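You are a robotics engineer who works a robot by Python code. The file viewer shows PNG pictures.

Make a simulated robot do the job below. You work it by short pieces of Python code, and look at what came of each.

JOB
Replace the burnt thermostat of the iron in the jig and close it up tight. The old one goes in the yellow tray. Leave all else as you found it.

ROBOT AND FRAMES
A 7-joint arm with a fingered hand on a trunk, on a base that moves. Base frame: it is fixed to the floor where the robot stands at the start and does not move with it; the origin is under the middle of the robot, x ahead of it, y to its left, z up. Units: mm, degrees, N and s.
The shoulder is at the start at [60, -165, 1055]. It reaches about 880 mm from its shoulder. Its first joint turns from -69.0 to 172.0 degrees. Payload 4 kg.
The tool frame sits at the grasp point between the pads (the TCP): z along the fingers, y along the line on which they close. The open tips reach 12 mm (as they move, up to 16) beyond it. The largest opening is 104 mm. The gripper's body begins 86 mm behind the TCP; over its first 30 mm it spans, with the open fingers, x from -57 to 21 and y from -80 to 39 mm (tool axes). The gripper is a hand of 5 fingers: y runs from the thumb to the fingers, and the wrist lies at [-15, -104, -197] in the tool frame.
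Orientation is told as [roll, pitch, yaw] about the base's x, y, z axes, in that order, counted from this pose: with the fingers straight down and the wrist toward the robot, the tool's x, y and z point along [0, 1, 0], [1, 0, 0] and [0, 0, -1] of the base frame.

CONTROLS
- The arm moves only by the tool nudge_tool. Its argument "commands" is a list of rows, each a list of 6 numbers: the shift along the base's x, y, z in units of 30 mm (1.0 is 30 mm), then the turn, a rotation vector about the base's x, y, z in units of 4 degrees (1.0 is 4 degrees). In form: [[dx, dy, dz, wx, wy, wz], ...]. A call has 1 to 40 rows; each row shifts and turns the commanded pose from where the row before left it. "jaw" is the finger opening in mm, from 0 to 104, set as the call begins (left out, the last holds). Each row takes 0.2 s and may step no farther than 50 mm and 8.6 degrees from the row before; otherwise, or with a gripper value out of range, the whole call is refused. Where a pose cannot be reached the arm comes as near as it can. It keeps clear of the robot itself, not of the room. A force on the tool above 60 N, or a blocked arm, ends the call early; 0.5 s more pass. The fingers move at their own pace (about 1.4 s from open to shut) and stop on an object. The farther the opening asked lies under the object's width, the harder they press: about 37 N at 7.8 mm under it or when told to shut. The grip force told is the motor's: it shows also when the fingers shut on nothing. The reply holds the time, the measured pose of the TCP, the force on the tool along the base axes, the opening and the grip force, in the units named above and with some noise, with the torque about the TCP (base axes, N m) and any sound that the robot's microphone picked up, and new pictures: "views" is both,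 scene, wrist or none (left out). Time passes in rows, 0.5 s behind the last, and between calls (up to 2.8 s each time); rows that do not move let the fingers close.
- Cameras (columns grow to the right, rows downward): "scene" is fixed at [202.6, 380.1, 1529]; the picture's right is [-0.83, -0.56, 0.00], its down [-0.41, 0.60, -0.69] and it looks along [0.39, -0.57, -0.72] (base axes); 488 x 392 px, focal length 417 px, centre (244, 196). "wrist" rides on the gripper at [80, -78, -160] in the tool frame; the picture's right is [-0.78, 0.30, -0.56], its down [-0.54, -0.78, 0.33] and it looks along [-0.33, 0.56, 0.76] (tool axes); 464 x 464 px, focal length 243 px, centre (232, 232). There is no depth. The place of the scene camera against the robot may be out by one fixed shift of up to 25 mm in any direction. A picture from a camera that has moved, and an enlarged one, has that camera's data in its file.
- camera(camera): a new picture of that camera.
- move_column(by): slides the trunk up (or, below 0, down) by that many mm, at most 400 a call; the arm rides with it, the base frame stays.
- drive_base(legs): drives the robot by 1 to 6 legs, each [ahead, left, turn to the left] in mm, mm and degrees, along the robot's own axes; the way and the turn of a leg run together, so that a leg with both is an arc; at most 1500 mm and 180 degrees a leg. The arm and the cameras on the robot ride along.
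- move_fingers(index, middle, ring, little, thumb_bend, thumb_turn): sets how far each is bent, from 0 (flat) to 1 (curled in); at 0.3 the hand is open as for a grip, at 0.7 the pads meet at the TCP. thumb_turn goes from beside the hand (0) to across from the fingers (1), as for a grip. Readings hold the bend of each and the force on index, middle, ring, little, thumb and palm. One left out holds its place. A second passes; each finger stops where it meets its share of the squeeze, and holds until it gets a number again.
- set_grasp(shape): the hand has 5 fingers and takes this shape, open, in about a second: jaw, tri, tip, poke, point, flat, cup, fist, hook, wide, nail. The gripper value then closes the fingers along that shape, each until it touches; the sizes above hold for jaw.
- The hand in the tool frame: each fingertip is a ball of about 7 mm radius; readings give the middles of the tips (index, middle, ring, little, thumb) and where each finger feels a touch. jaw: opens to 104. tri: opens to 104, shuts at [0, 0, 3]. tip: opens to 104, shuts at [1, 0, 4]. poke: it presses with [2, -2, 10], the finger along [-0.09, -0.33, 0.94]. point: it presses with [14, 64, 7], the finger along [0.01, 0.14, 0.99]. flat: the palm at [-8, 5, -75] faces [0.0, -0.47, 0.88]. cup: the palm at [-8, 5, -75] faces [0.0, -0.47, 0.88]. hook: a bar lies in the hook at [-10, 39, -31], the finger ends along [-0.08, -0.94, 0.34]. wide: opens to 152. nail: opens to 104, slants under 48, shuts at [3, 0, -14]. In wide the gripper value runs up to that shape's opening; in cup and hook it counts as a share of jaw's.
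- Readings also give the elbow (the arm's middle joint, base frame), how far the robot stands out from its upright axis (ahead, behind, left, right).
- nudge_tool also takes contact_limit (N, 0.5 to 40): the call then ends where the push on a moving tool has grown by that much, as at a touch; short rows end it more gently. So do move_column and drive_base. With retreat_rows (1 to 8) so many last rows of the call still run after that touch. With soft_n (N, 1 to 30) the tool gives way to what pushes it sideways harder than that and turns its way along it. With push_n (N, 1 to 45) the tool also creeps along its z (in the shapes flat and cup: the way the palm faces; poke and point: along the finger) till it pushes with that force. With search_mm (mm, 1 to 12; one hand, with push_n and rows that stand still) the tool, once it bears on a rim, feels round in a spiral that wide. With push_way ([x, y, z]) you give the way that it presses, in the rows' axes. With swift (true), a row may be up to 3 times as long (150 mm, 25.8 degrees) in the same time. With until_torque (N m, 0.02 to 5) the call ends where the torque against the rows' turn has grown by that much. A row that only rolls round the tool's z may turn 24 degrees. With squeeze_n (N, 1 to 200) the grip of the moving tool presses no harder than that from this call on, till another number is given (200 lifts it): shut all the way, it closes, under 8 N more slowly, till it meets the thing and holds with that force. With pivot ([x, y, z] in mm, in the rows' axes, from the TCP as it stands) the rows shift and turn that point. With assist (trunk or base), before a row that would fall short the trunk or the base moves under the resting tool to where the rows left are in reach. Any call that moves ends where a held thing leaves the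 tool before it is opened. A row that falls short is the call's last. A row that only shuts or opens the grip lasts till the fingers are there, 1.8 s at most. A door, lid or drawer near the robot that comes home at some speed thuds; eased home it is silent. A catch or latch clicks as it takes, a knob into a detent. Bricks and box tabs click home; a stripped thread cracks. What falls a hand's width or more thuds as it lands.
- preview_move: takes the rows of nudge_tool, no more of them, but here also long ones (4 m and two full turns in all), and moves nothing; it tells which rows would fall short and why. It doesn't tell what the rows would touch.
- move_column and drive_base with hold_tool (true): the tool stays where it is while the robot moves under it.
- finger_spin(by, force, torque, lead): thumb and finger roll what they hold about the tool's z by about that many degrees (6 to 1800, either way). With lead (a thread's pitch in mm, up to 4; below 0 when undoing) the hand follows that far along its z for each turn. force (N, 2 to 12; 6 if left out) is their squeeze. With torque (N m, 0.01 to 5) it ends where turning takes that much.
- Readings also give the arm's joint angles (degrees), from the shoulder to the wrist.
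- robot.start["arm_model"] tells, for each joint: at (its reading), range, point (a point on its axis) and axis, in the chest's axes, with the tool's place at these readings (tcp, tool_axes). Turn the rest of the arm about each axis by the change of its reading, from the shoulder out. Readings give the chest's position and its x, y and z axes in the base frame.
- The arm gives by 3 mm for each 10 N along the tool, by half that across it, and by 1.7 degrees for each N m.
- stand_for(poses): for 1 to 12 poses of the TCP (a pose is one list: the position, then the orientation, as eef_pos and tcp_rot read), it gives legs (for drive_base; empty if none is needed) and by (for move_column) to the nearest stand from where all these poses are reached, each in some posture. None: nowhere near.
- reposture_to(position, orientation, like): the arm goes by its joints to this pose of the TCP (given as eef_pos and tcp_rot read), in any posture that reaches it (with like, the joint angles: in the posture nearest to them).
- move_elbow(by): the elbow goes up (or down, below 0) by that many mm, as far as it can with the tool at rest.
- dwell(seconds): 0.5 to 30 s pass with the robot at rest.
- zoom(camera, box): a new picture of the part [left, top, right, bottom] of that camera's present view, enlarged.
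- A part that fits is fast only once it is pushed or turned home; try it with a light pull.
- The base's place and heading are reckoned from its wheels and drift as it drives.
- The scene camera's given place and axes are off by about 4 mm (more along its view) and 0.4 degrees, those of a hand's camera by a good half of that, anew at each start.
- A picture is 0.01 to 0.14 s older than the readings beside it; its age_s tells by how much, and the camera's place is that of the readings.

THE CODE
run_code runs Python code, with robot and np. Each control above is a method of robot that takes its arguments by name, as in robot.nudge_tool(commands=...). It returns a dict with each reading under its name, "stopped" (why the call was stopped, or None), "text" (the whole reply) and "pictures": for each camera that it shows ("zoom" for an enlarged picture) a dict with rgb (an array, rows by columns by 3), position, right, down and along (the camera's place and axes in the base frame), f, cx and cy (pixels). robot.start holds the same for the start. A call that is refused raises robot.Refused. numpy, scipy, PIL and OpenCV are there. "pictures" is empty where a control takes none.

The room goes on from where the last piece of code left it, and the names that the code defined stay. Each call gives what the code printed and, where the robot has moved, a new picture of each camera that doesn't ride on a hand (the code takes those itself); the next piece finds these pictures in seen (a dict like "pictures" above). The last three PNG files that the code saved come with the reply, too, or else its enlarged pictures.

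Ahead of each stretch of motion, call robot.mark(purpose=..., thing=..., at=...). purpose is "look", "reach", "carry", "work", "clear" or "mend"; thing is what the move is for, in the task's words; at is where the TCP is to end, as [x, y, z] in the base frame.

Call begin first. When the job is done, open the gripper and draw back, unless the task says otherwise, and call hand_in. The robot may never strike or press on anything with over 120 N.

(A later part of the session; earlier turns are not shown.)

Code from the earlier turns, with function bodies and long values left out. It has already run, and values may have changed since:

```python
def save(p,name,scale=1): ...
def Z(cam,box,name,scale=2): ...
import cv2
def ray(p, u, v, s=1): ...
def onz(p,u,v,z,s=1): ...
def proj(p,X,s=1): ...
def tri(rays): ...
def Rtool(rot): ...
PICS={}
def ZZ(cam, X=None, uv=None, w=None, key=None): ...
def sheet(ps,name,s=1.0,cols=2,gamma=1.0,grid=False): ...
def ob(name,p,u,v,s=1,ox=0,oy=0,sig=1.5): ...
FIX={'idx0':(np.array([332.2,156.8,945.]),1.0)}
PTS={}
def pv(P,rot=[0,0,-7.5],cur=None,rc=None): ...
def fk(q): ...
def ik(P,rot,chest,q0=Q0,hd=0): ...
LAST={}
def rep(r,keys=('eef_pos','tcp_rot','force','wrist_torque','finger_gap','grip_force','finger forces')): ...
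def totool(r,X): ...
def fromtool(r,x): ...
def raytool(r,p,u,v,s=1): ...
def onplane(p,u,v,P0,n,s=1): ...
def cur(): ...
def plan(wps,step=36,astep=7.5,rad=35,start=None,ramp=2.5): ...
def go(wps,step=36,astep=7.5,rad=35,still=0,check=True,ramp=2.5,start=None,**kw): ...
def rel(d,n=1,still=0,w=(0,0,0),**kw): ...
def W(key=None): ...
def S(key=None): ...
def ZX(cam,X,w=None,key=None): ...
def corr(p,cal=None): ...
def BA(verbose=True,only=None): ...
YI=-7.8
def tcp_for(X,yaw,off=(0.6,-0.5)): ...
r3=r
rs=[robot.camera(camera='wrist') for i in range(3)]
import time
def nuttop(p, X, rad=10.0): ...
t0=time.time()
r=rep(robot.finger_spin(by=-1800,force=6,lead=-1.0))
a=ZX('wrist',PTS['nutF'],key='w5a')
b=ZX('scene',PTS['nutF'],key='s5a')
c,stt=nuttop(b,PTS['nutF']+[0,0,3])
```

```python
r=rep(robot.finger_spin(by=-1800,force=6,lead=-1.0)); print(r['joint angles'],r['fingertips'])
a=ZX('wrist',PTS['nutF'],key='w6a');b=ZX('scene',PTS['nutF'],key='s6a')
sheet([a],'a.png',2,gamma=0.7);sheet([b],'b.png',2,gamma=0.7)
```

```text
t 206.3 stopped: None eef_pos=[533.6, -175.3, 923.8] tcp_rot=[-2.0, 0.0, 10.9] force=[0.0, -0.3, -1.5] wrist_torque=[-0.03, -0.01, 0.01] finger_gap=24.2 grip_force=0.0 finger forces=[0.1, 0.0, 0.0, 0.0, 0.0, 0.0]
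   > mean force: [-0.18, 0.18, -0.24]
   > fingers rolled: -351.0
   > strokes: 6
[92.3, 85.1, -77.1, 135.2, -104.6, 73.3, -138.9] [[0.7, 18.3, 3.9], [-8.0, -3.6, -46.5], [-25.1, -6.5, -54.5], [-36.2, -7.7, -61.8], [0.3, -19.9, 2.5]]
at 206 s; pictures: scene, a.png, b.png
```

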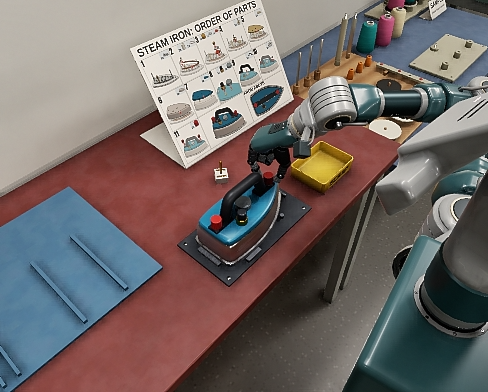

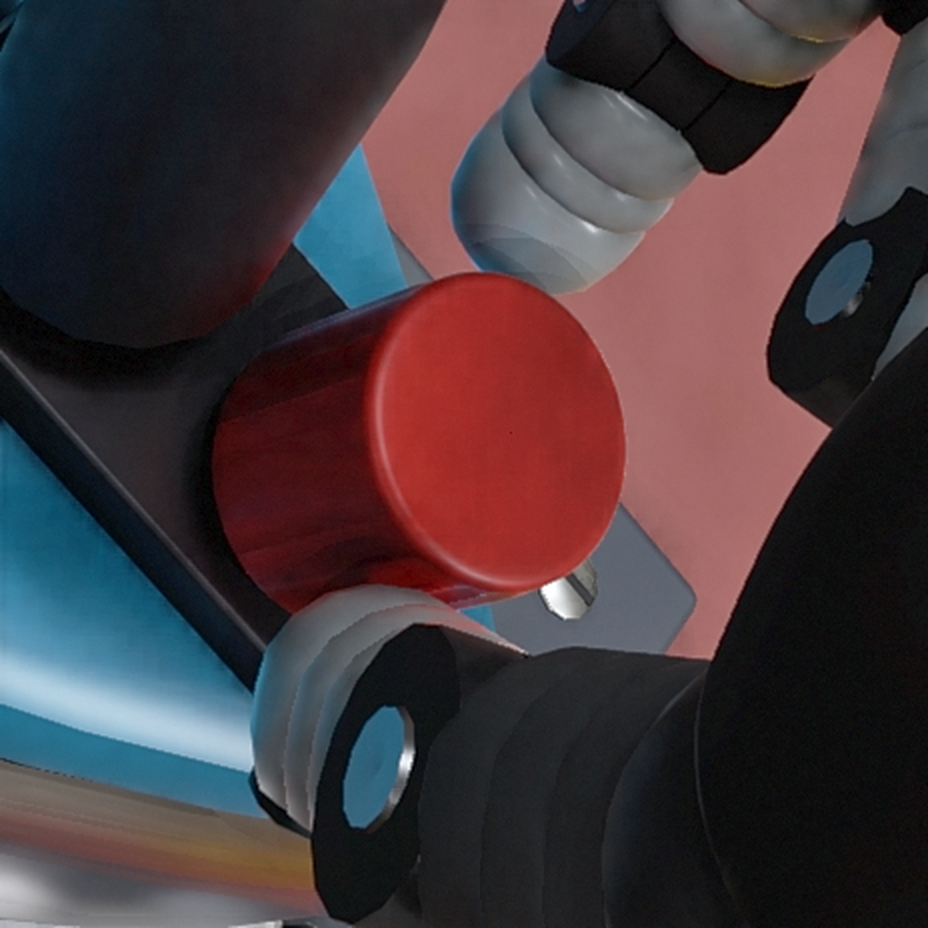

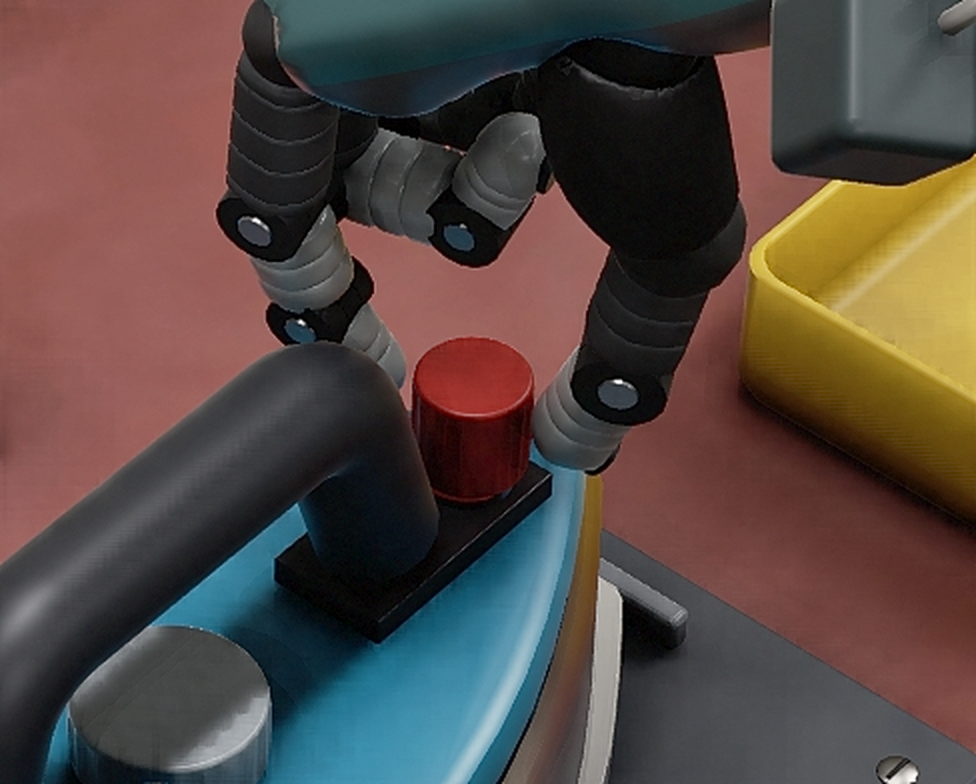

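```python
def T2(*obs):
    rays=[]
    for o in obs:
        p=PICS[o[0]] if isinstance(o[0],str) else o[0]
        s=o[3] if len(o)>3 else 2; ox=o[4] if len(o)>4 else 0; oy=o[5] if len(o)>5 else 0
        rays.append(ray(corr(p),o[1]-ox,o[2]-oy,s))
    return tri(rays)
for w,sc in ((('w3a',464,487.5),('s3a',487,391)),(('w4a',461,470),('s4a',487,388)),(('w5a',490,458),('s5a',483,385)),(('w6a',496,431),('s6a',474,378))):
    print(T2(w,sc))
X=onz(corr(PICS['w6a']),496,431,925.6,2); print(X,totool(LAST['r'],X))
```

```text
(array([ 529.4, -175.1,  923. ]), [0.46, 0.46])
(array([ 529.5, -175.1,  923.3]), [0.53, 0.53])
(array([ 531.7, -176.7,  922.3]), [0.03, 0.03])
(array([ 532.6, -175.3,  924.3]), [0.25, 0.25])
[ 531.5 -174.6  925.6] [ 1.  -1.9 -1.8]
at 206 s; pictures: none, as the robot has not moved
```

```python
r=rel([-0.8,0.6,-1.2],w=(2.0,0,0))
def spin_until(n=3,**kw):
    for i in range(n):
        r=rep(robot.finger_spin(**kw))
        extra=[l for l in r['text'].split('\n') if l.startswith(('sound','stopped','ended','why'))]
        if r['stopped'] or extra: break
    return r
r=spin_until(1,by=-1800,force=6,lead=-1.2); print(r['text'])
a=ZX('wrist',PTS['nutF'],key='w7a');b=ZX('scene',PTS['nutF'],key='s7a')
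sheet([a],'a.png',2,gamma=0.7);sheet([b],'b.png',2,gamma=0.7)
```

```text
t 207.0 stopped: None eef_pos=[533.0, -174.5, 922.2] tcp_rot=[-0.1, -0.3, 10.9] force=[-0.6, 0.5, -0.1] wrist_torque=[0.03, 0.01, 0.01] finger_gap=24.2 grip_force=0.0 finger forces=[0.1, 0.0, 0.0, 0.1, 0.0, 0.0]
   > joints allow a turn about the tool's z of: [320.0, -20.0]
t 274.8 stopped: None eef_pos=[532.4, -174.5, 923.5] tcp_rot=[-1.0, -0.5, 10.8] force=[-0.3, -0.2, 0.1] wrist_torque=[0.01, 0.0, 0.0] finger_gap=26.6 grip_force=0.1 finger forces=[0.0, 0.0, 0.1, 0.0, 0.1, 0.0]
   > mean force: [0.2, 0.26, 0.06]
   > fingers rolled: -360.0
   > strokes: 6
time: 274.8
eef_pos: [532.4, -174.5, 923.5]
tcp_rot: [-1.0, -0.5, 10.8]
force: [-0.3, -0.2, 0.1]
mean force: [0.2, 0.26, 0.06]
wrist_torque: [0.01, 0.0, 0.0]
finger_gap: 26.6
grip_force: 0.1
shape: tip
bend: [0.58, 0.93, 0.95, 0.96, 0.59, 1.0]
finger forces: [0.0, 0.0, 0.1, 0.0, 0.1, 0.0]
fingertips: [[-0.6, 22.1, 4.3], [-7.5, -4.6, -47.7], [-25.1, -6.5, -54.5], [-36.2, -7.7, -61.8], [-0.6, -22.2, 2.5]]
joint angles: [89.7, 86.0, -74.6, 135.3, -104.1, 72.3, -139.2]
elbow: [213.6, -434.4, 1057.1]
trunk travel left (down, up): [-549.0, 361.0]
robot x, y, heading: [108.0, 75.5, 0.1]
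stands out: [467.0, 240.0, 240.0, 575.0]
chest position: [111.7, 67.2, 1054.7]
chest axes: [[1.0, 0.0023, -0.0013], [-0.0023, 1.0, 0.0035], [0.0013, -0.0035, 1.0]]
fingers rolled: -360.0
strokes: 6
at 275 s; pictures: scene, a.png, b.png
```

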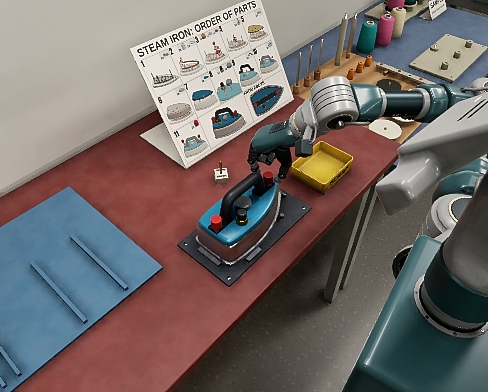

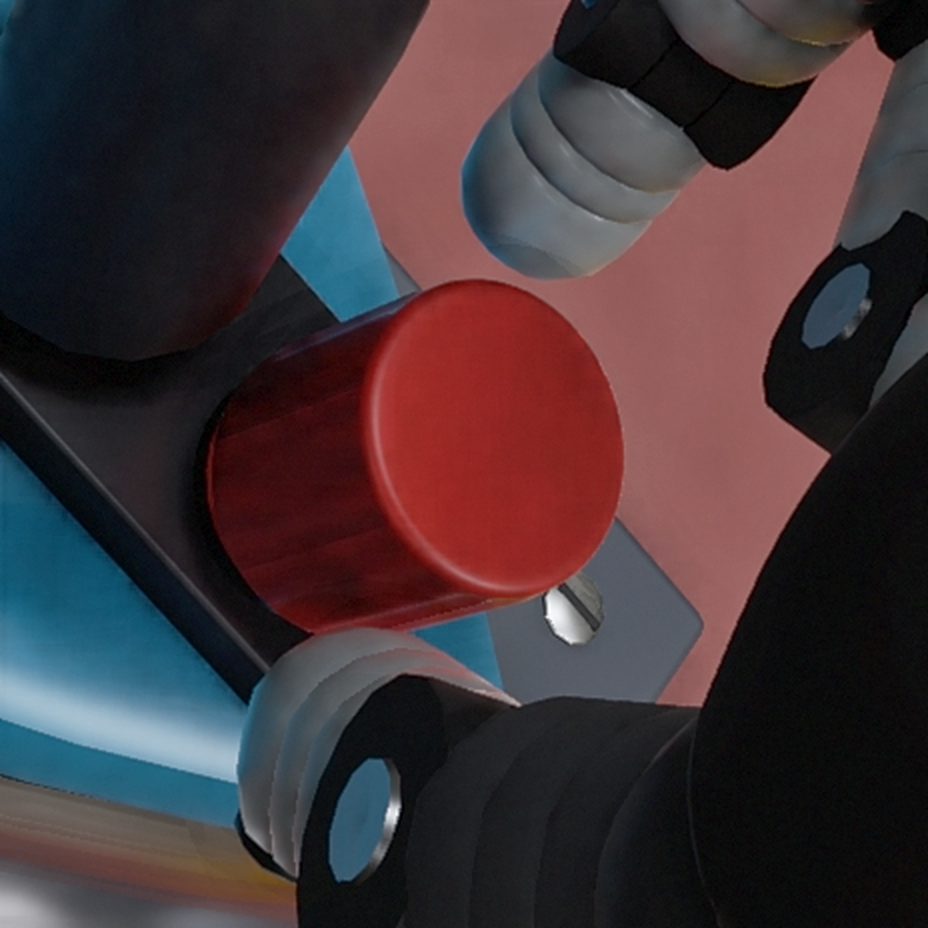

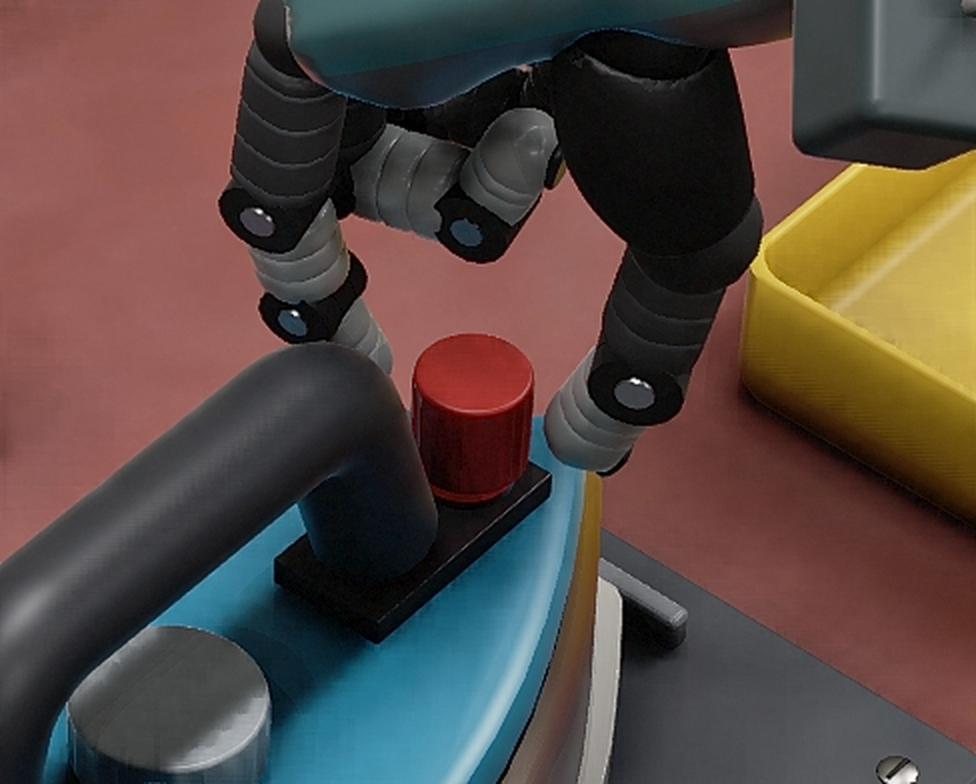

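```python
def spin_until(n=3,**kw):
    for i in range(n):
        r=rep(robot.finger_spin(**kw))
        ks=set(r.keys())-KN
        if r['stopped'] or ks or r['grip_force']>1: print(ks); break
    return r
KN=set(LAST['r'].keys())|{'touch'}
r=spin_until(2,by=-1800,force=6,lead=-1.0)
a=ZX('wrist',PTS['nutF'],key='w7a');b=ZX('scene',PTS['nutF'],key='s7a')
sheet([a],'a.png',2,gamma=0.7);sheet([b],'b.png',2,gamma=0.7)
```

```text
t 335.9 stopped: it has come off its thread and is still held eef_pos=[532.8, -173.3, 932.0] tcp_rot=[-1.8, -0.5, 10.4] force=[0.2, -0.6, 0.3] wrist_torque=[-0.03, -0.01, 0.01] finger_gap=14.4 grip_force=2.9 finger forces=[3.4, 0.0, 0.0, 0.0, 3.3, 0.0]
   > touch: [[1.0, 9.4, 4.2], -, -, -, [-1.1, -11.1, 2.9]]
   > fingers rolled: -356.0
   > strokes: 6
   > stopped: it has come off its thread and is still held
set()
at 336 s; pictures: scene, a.png, b.png
```

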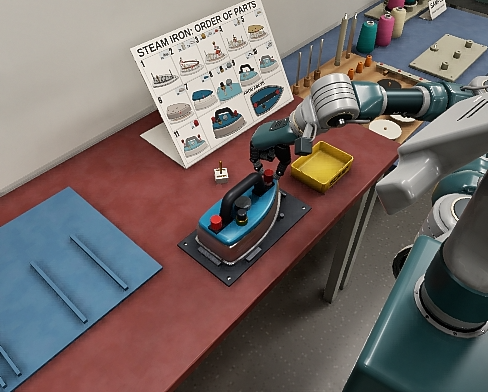

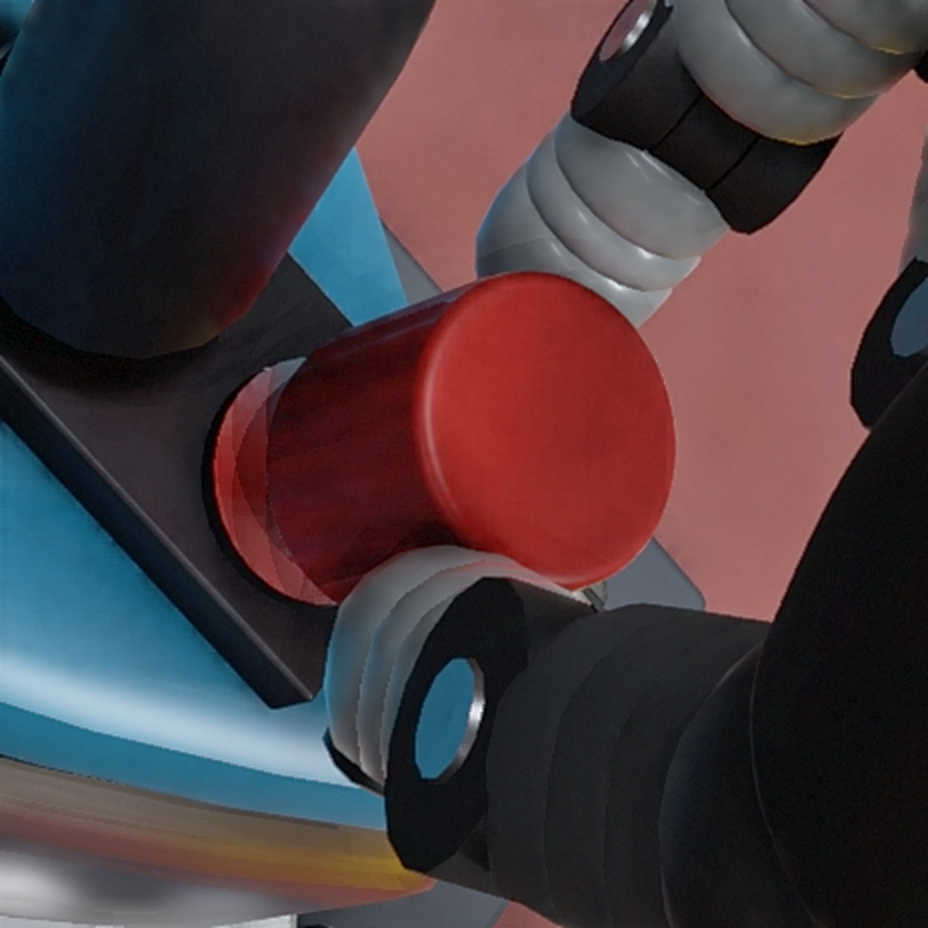

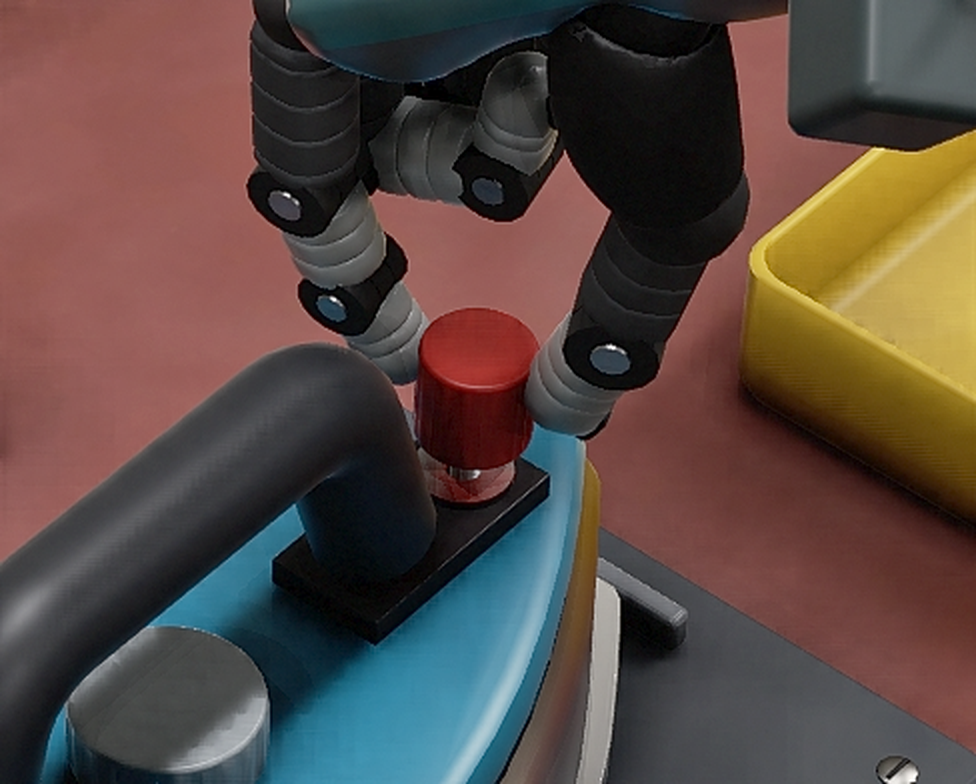

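```python
U=np.array([np.sin(np.radians(7.8)),np.cos(np.radians(7.8)),0]);V=np.array([U[1],-U[0],0]);O=np.array([551.4,-18.6,0])
def uv(u,v,z): return O+U*u+V*v+[0,0,z]
SP={'nutF':uv(85,-80,0)}
P=SP['nutF']
robot.mark(purpose='carry',thing='front cap nut',at=[float(P[0]),float(P[1]),837])
c=cur()
r=go([[c[0],c[1],975,*c[3:]],[465,-125,985,4],[P[0]-6,P[1]-10,935,YI],[P[0],P[1],848,YI]],rad=[20,40,40])
a=ZX('wrist',fromtool(r,[0,0,5]),key='w8a');b=ZX('scene',fromtool(r,[0,0,5]),key='s8a');c_=ZX('scene',PTS['nutF']-[0,0,15],key='s8b')
sheet([a,b],'a.png',1.25,gamma=0.7);sheet([c_],'b.png',2.5,gamma=0.7)
```

```text
Traceback (most recent call last):
  File "code25", line 8, in <module>
    r=go([[c[0],c[1],975,*c[3:]],[465,-125,985,4],[P[0]-6,P[1]-10,935,YI],[P[0],P[1],848,YI]],rad=[20,40,40])
  File "code14", line 40, in go
    if not t.startswith('every row'): raise RuntimeError(t)
                                      ^^^^^^^^^^^^^^^^^^^^^
RuntimeError: would fall short: row 5, 6, 7, 9, 10, 11, 12 (row 5: joint 4 at its end (1 is at the shoulder); short by 30.0 mm and 2.0 degrees; another posture of the arm reaches the last pose; with assist the robot looks for a place from which the rows are in reach)
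fingertips at the last pose, as now bent (base frame): [[497.0, 75.0, 844.0], [478.0, 69.0, 902.0], [474.0, 52.0, 909.0], [471.0, 41.0, 914.0], [466.0, 78.0, 845.0]]
at 336 s; pictures: scene
```

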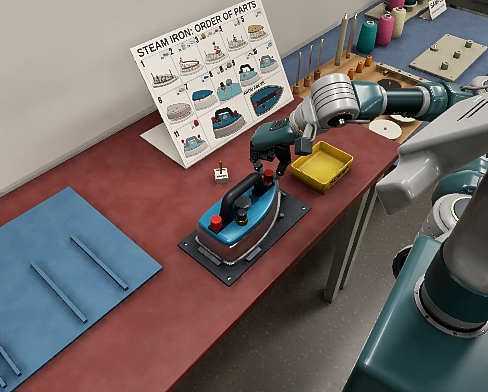

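```python
r=go([[c[0],c[1],998,-1,0,8],[528,20,998,-4],[P[0],P[1],915,YI],[P[0],P[1],848,YI]],rad=[22,40,40])
a=ZX('wrist',fromtool(r,[0,0,5]),key='w8a');b=ZX('scene',fromtool(r,[0,0,5]),key='s8a');c_=ZX('scene',PTS['nutF']-[0,0,15],key='s8b')
sheet([a,b],'a.png',1.25,gamma=0.7);sheet([c_],'b.png',2.5,gamma=0.7)
```

```text
t 339.9 stopped: None eef_pos=[484.8, 76.9, 847.7] tcp_rot=[0.0, -0.1, -7.6] force=[-0.1, 0.5, 0.2] wrist_torque=[0.0, -0.03, 0.01] finger_gap=12.5 grip_force=16.8 finger forces=[16.3, 0.1, 0.1, 0.0, 16.2, 0.1]
   > touch: [[1.2, 8.7, 4.1], -, -, -, [0.6, -11.2, 3.0]]
   > joints allow a turn about the tool's z of: [270.0, -80.0]
at 340 s; pictures: scene, a.png, b.png
```

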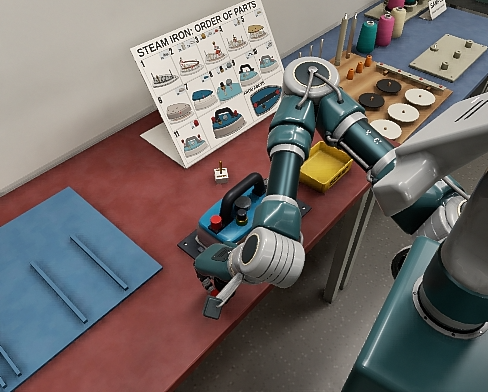

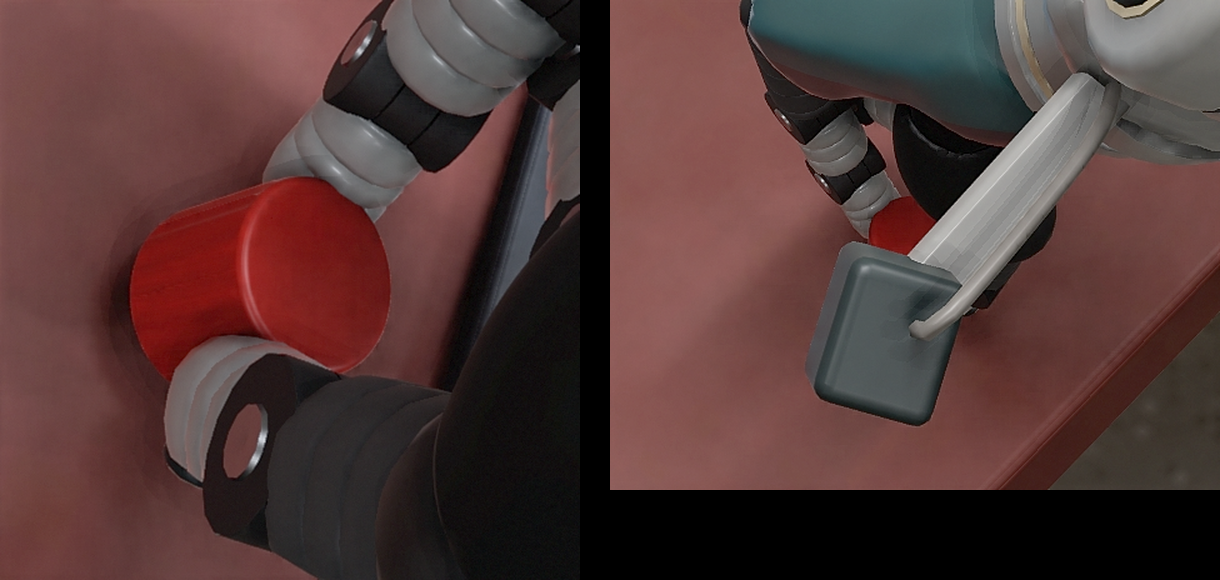

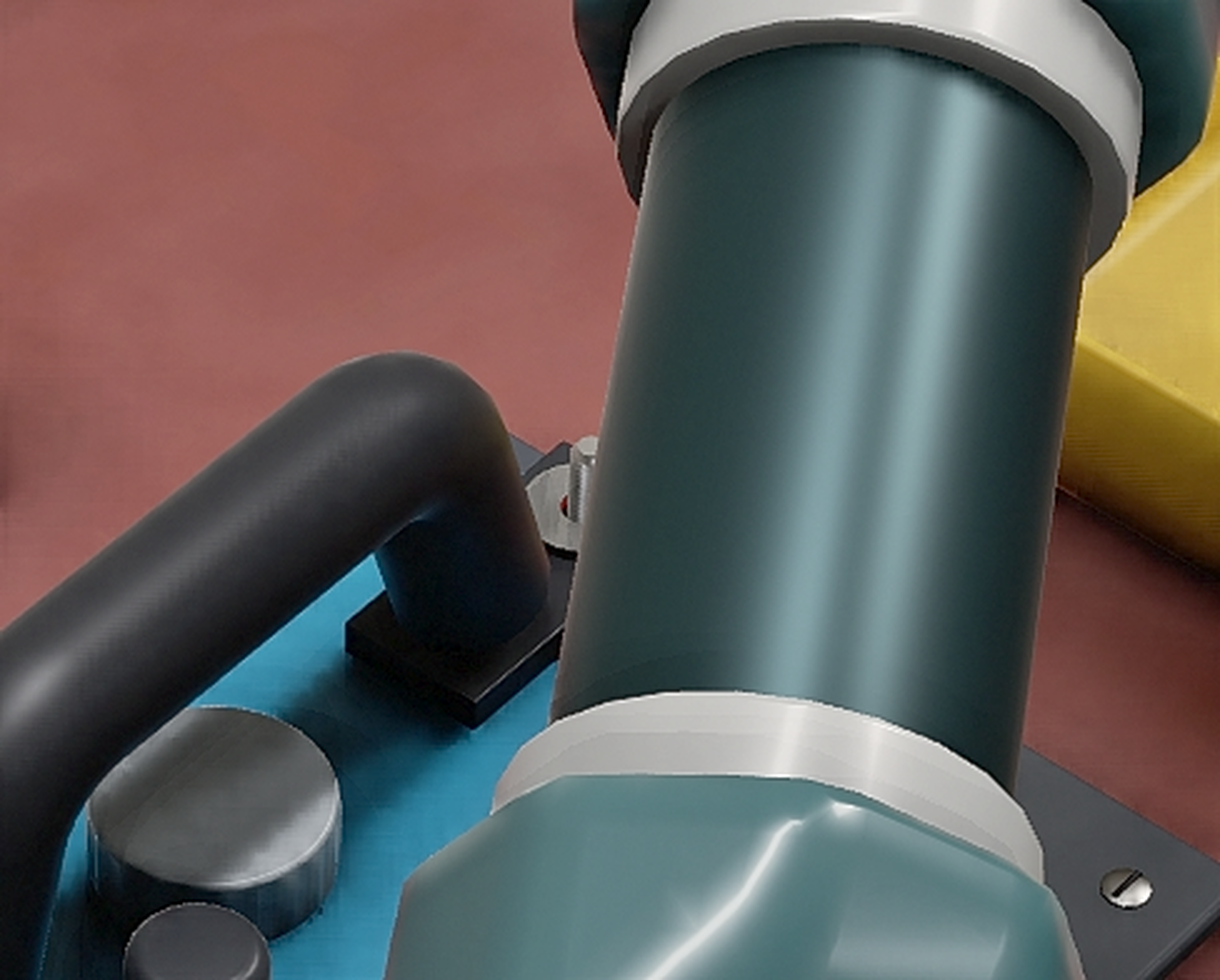

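```python
r=rel([0,0,-18],n=9,contact_limit=2.0)
a=ZX('wrist',fromtool(r,[0,0,5]),key='w9a'); sheet([a],'a.png',2,gamma=0.7)
```

```text
t 341.9 stopped: stopped in row 7: the force on the tool changed by as much as was asked; the commanded pose now lies on the row's line, as far along as the tool got eef_pos=[484.2, 76.1, 837.3] tcp_rot=[-0.1, -0.1, -7.5] force=[0.5, -0.4, 0.9] wrist_torque=[-0.03, 0.01, 0.02] finger_gap=12.3 grip_force=20.2 finger forces=[20.0, 0.0, 0.0, 0.0, 19.8, 0.1]
   > touch: [[1.0, 8.6, 3.3], -, -, -, [-1.8, -10.1, 1.9]]
   > joints allow a turn about the tool's z of: [270.0, -80.0]
   > stopped in row 7: the force on the tool changed by as much as was asked; the commanded pose now lies on the row's line, as far along as the tool got
at 342 s; pictures: scene, a.png
```

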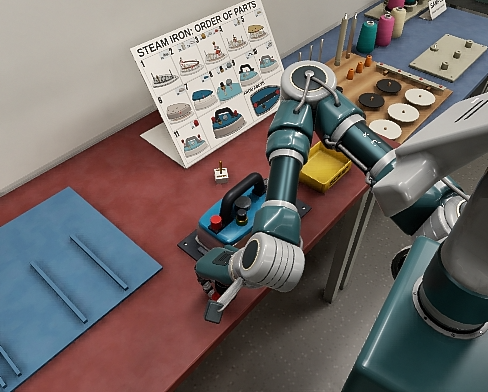

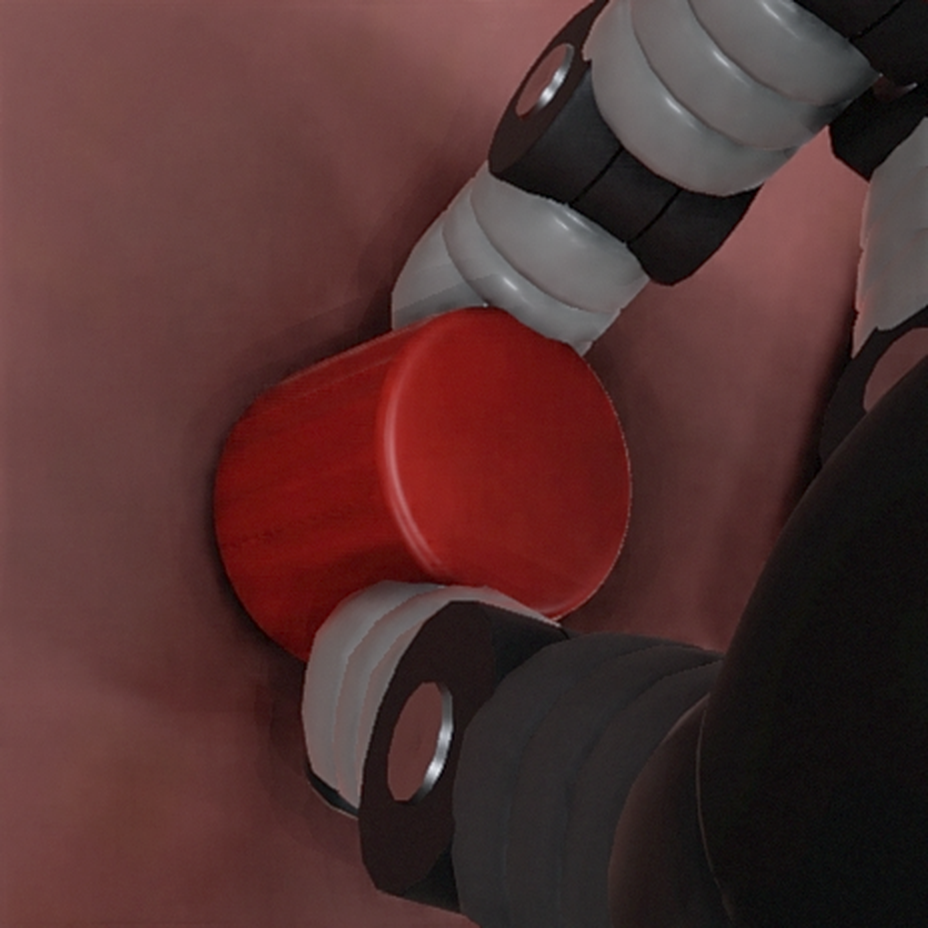

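```python
REC={'nutF':cur()}
robot.mark(purpose='clear',thing='front cap nut',at=[484,76,870])
r=rel([0,0,0],n=2,jaw=42)
robot.mark(purpose='reach',thing='rear cap nut',at=[552,-18,920])
c=cur()
r=go([[c[0],c[1],885,-10],[530,75,985,-100],[553,-5,990,-185],[552,-18,968,-196]],rad=[20,40,20],astep=8.2)
print(r['joint angles'],r['elbow'])
save(W('w10'),'a.png',2)
a=ZX('wrist',PTS['nutR'],key='w10a');b=ZX('wrist',PTS['nutF']-[0,0,15],key='w10b');c=ZX('wrist',PTS['btn'],key='w10c');d=ZX('wrist',SP['nutF']+[0,0,838],key='w10d')
sheet([a,b,c,d],'b.png',1.25,gamma=0.8)
sheet([ZX('scene',PTS['nutR'],key='s10a'),ZX('scene',PTS['nutF']-[0,0,15],key='s10b'),ZX('scene',SP['nutF']+[0,0,838],key='s10c')],'c.png',1.25,gamma=0.8)
```

```text
t 343.8 stopped: None eef_pos=[484.0, 75.8, 837.0] tcp_rot=[-0.1, -0.1, -7.5] force=[-0.6, 0.1, -0.4] wrist_torque=[0.04, -0.01, 0.01] finger_gap=42.0 grip_force=0.2 finger forces=[0.0, 0.0, 0.1, 0.1, 0.1, 0.0]
   > mean force: [0.15, 0.06, 0.07]
   > joints allow a turn about the tool's z of: [270.0, -80.0]
t 349.5 stopped: None eef_pos=[552.1, -17.5, 966.9] tcp_rot=[0.1, -0.2, 164.0] force=[-0.1, -0.1, 1.1] wrist_torque=[0.01, 0.03, 0.01] finger_gap=42.0 grip_force=0.0 finger forces=[0.1, 0.1, 0.0, 0.0, 0.1, 0.0]
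   > joints allow a turn about the tool's z of: [110.0, -250.0]
[126.8, 28.7, -126.2, 88.9, -24.8, 95.4, 59.7] [423.5, -243.5, 1227.9]
at 349 s; pictures: scene, a.png, b.png, c.png
```

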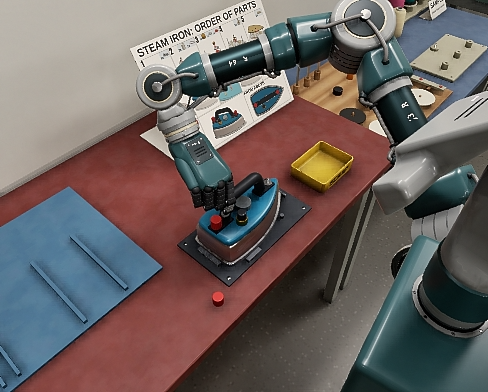

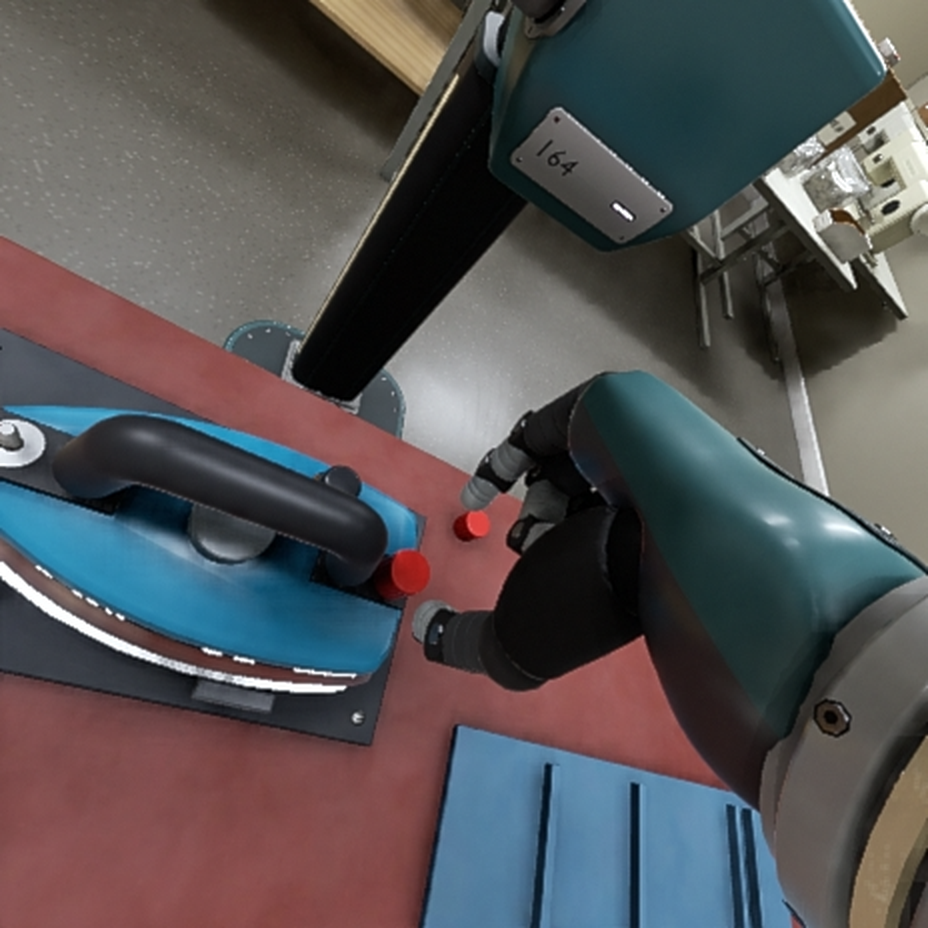

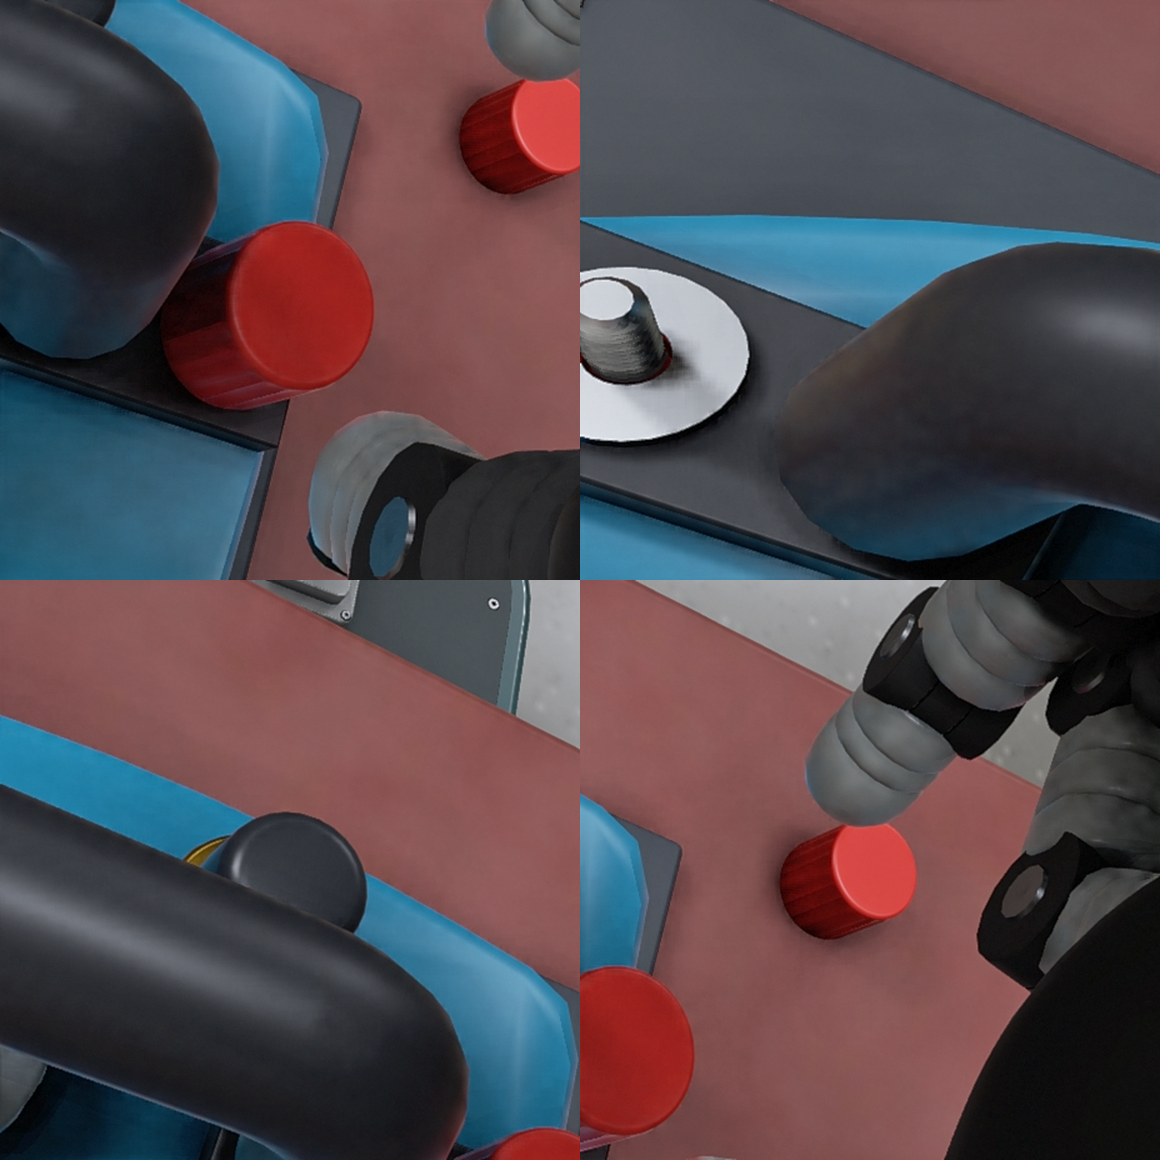

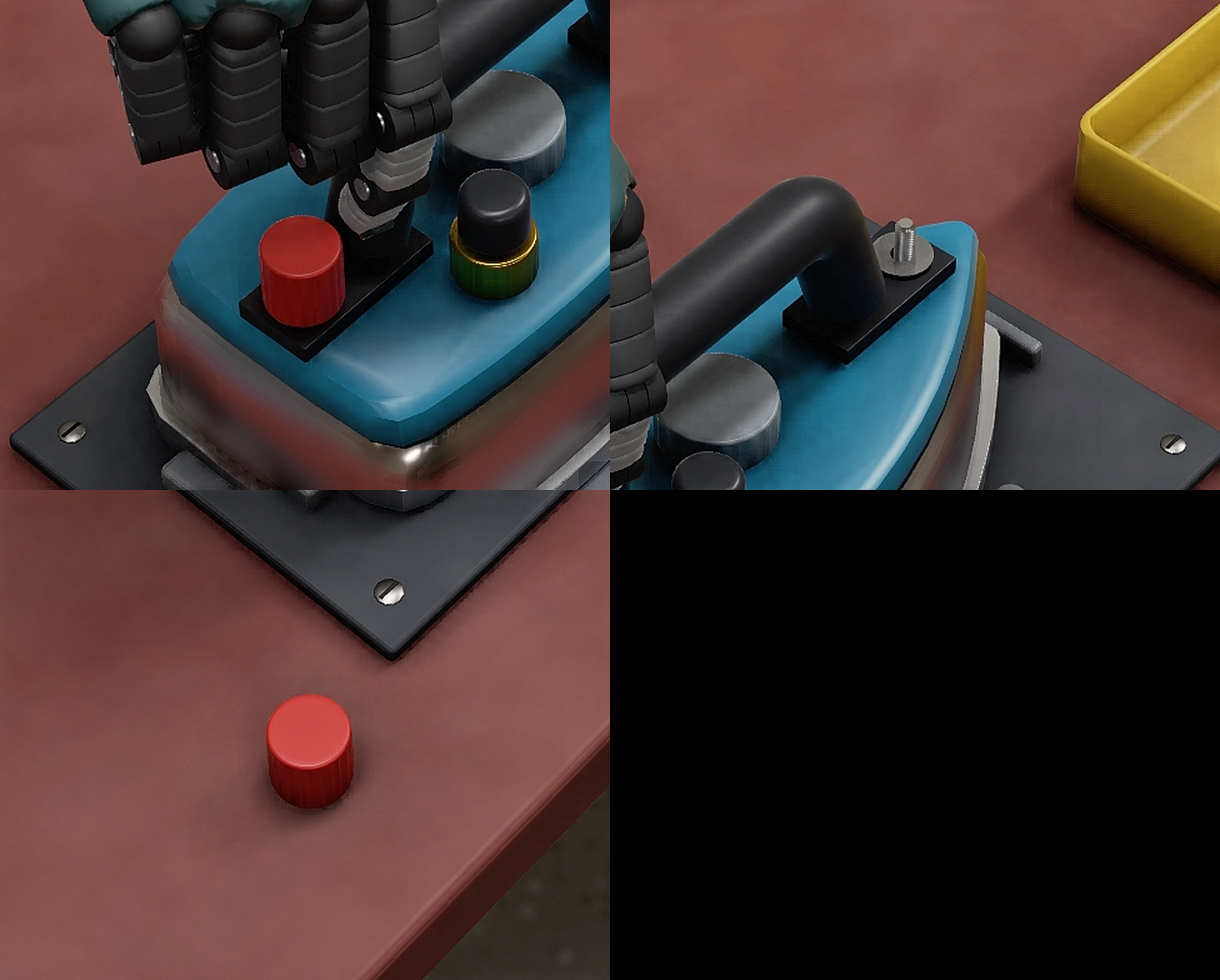

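```python
r10=LAST['r']
a=ZZ('wrist',uv=(203,362),key='w10e');b=ZZ('wrist',uv=(296,390),key='w10f');c=ZZ('wrist',uv=(115,260),key='w10g');d=ZZ('wrist',uv=(40,222),key='w10h')
sheet([a,b,c,d],'a.png',1.25,gamma=0.8)
```

```text
at 349 s; pictures: a.png
```

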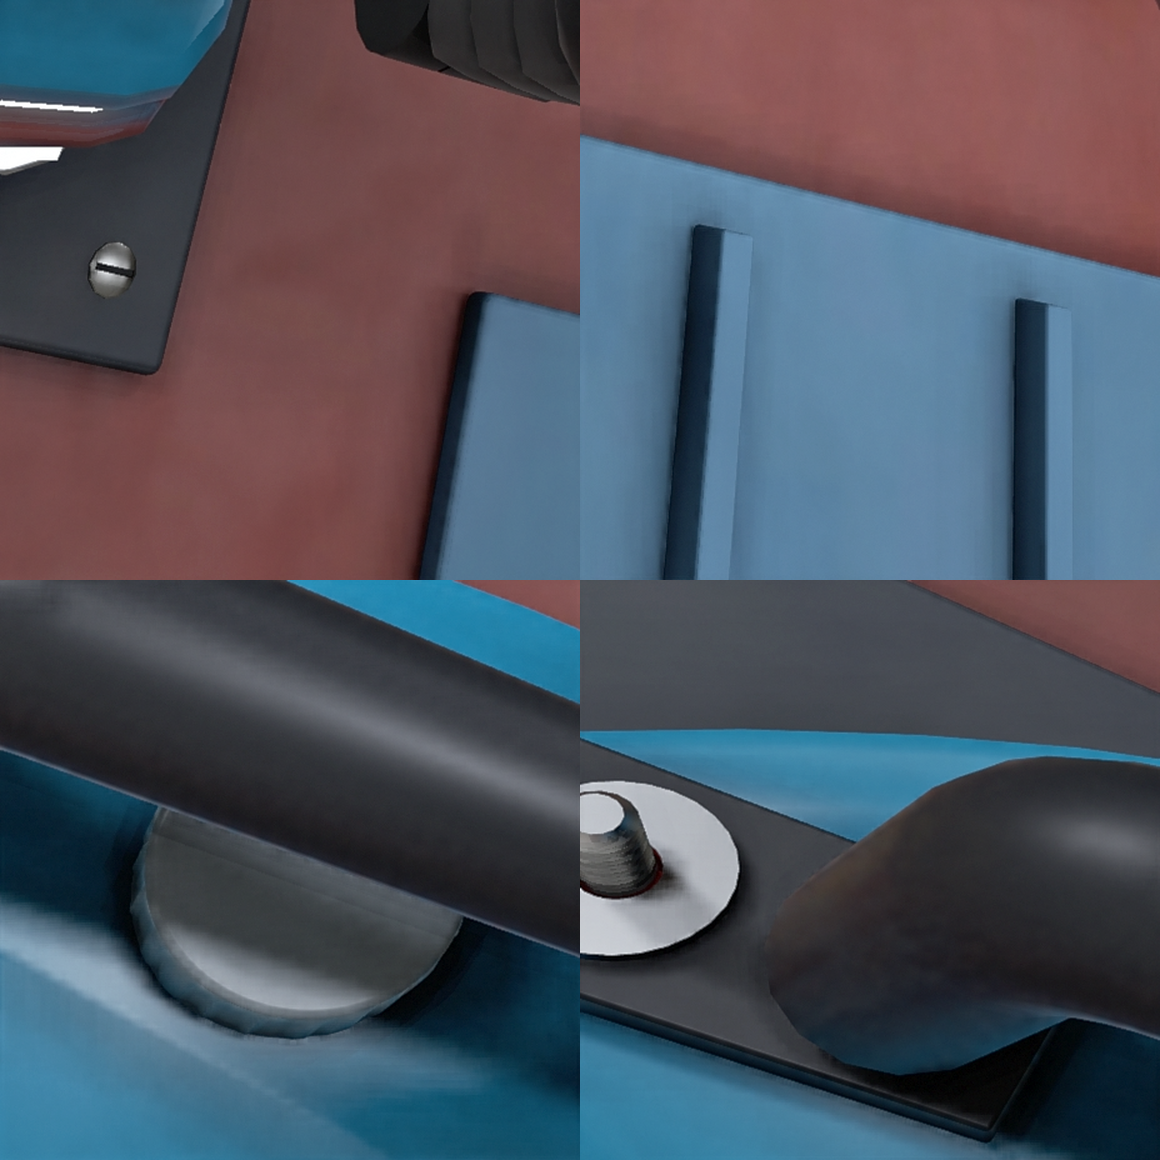

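```python
s=1.25
ob('scrA','w10e',113,269,s); ob('matN','w10e',489,293,s); ob('r1n','w10f',737,232,s,580); ob('r2n','w10f',1060,307,s,580)
ob('nutR2','w10a',301,306,s); ob('nutR2','s10a',301,246,s); ob('studF','w10b',608,299,s,580); ob('studF','s10b',905,223,s,610)
ob('nutFb','w10d',875,871,s,580,580); ob('nutFb','s10c',309,732,s,0,490); ob('btn2','w10c',296,873,s,0,580,sig=3); ob('btn2','s10a',494,195,s)
ob('scrA','s10a',71,432,s); ob('scrC','s10b',1173,443,s,610)
ob('idx10','w10d',866,767,s,580,580,sig=4); FIX['idx10']=(fromtool(r10,r10['fingertips'][0]),0.7)
BA(only=['nutF','nutR','nutR2','studF','nutFb','btn','btn2','idx2','idx3','idx10','thb2','scrC','scrA','matN','r1n','r2n','r1f','r2f','thTop'])
```

```text
scene [-14.75, -5.6, 11.05, -0.05, 0.11, 0.09] [2.41, 2.57, 1.64, 0.17, 0.16, 0.1]
wrist [-2.59, 1.17, -0.58, -0.12, -0.14, -0.22] [0.63, 0.45, 0.96, 0.07, 0.11, 0.09] pre [1.09, -0.87, -0.18]
btn [519.9 -57.7 925. ] sd [0.7 0.6 1.4] res [1.5, 1.6] 
btn2 [520.2 -57.6 925. ] sd [0.5 0.5 1.1] res [1.0, 0.9] 
idx10 [524.6 -10.6 963.2] sd [0.5 0.6 0.6] res [0.6] [0.2 0.4 0.2]
idx2 [ 552.2 -174.8  970. ] sd [0.6 0.6 0.7] res [0.1, 0.7] [ 0.4 -0.1  0.3]
idx3 [ 556.7 -179.9  915.6] sd [0.6 0.6 0.6] res [0.3] [-0.1  0.1 -0.1]
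matN [617.9  79.6 826.6] sd [0.5 0.5 1.1] res [0.9, 0.9, 0.4] 
nutF [ 529.7 -174.5  923.1] sd [0.6 0.7 1.2] res [0.7, 0.9, 0.7, 2.2] 
nutFb [483.3  76.4 838.8] sd [0.5 0.5 1.2] res [0.5, 0.4] 
nutR [551.5 -18.  923.1] sd [0.6 0.5 1.1] res [0.4, 0.1, 0.2] 
nutR2 [552.6 -17.2 922.8] sd [0.4 0.4 1. ] res [0.5, 0.7] 
r1f [826.  130.6 836.4] sd [1.2 0.8 1. ] res [0.7, 0.1, 0.4] 
r1n [638.7 156.4 836.5] sd [0.5 0.6 1. ] res [1.2, 0.7, 0.5, 0.7] 
r2f [839.  219.2 836.5] sd [1.5 0.9 1. ] res [0.9, 0.4, 0.5] 
r2n [651.  244.9 836.5] sd [0.6 0.7 1. ] res [0.8, 0.2, 1.3, 0.8] 
scrA [617.9   9.3 826.4] sd [0.4 0.4 1.1] res [0.6, 0.5, 0.3, 0.3] 
scrC [ 461.8 -218.6  826.3] sd [0.5 0.6 1.1] res [0.3, 0.4, 0.3] 
studF [ 533.  -173.8  915.5] sd [0.4 0.8 1.2] res [0.0, 0.0] 
thTop [ 674.2 -195.2  877.2] sd [1.7 1.5 2.4] res [0.7, 0.7] 
thb2 [ 495.4 -165.9  971.3] sd [0.9 0.9 0.9] res [1.0] [ 0.4  0.5 -0.3]
at 349 s; pictures: none, as the robot has not moved
```

```python
P=tcp_for([552.6,-17.2,919.5],-196)
r=go([[P[0],P[1],950,-196],[*P,-196]],step=14,rad=10,contact_limit=6)
print(P,totool(r,PTS['nutR2']))
a=ZX('wrist',PTS['nutR2'],key='w11a');b=ZX('scene',PTS['nutR2'],key='s11a')
sheet([a,b],'a.png',1.25,gamma=0.8); print(proj(corr(a),PTS['nutR2'],1.25))
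```

```text
t 351.9 stopped: None eef_pos=[550.8, -16.9, 921.3] tcp_rot=[-0.3, -0.2, 163.6] force=[0.3, -0.7, -0.7] wrist_torque=[0.01, 0.02, 0.02] finger_gap=42.0 grip_force=0.0 finger forces=[0.0, 0.0, 0.1, 0.0, 0.0, 0.0]
   > joints allow a turn about the tool's z of: [100.0, -250.0]
[552.3 -16.5 919.5] [-0.2 -1.8 -1.5]
[290.  289.8]
at 352 s; pictures: scene, a.png
```

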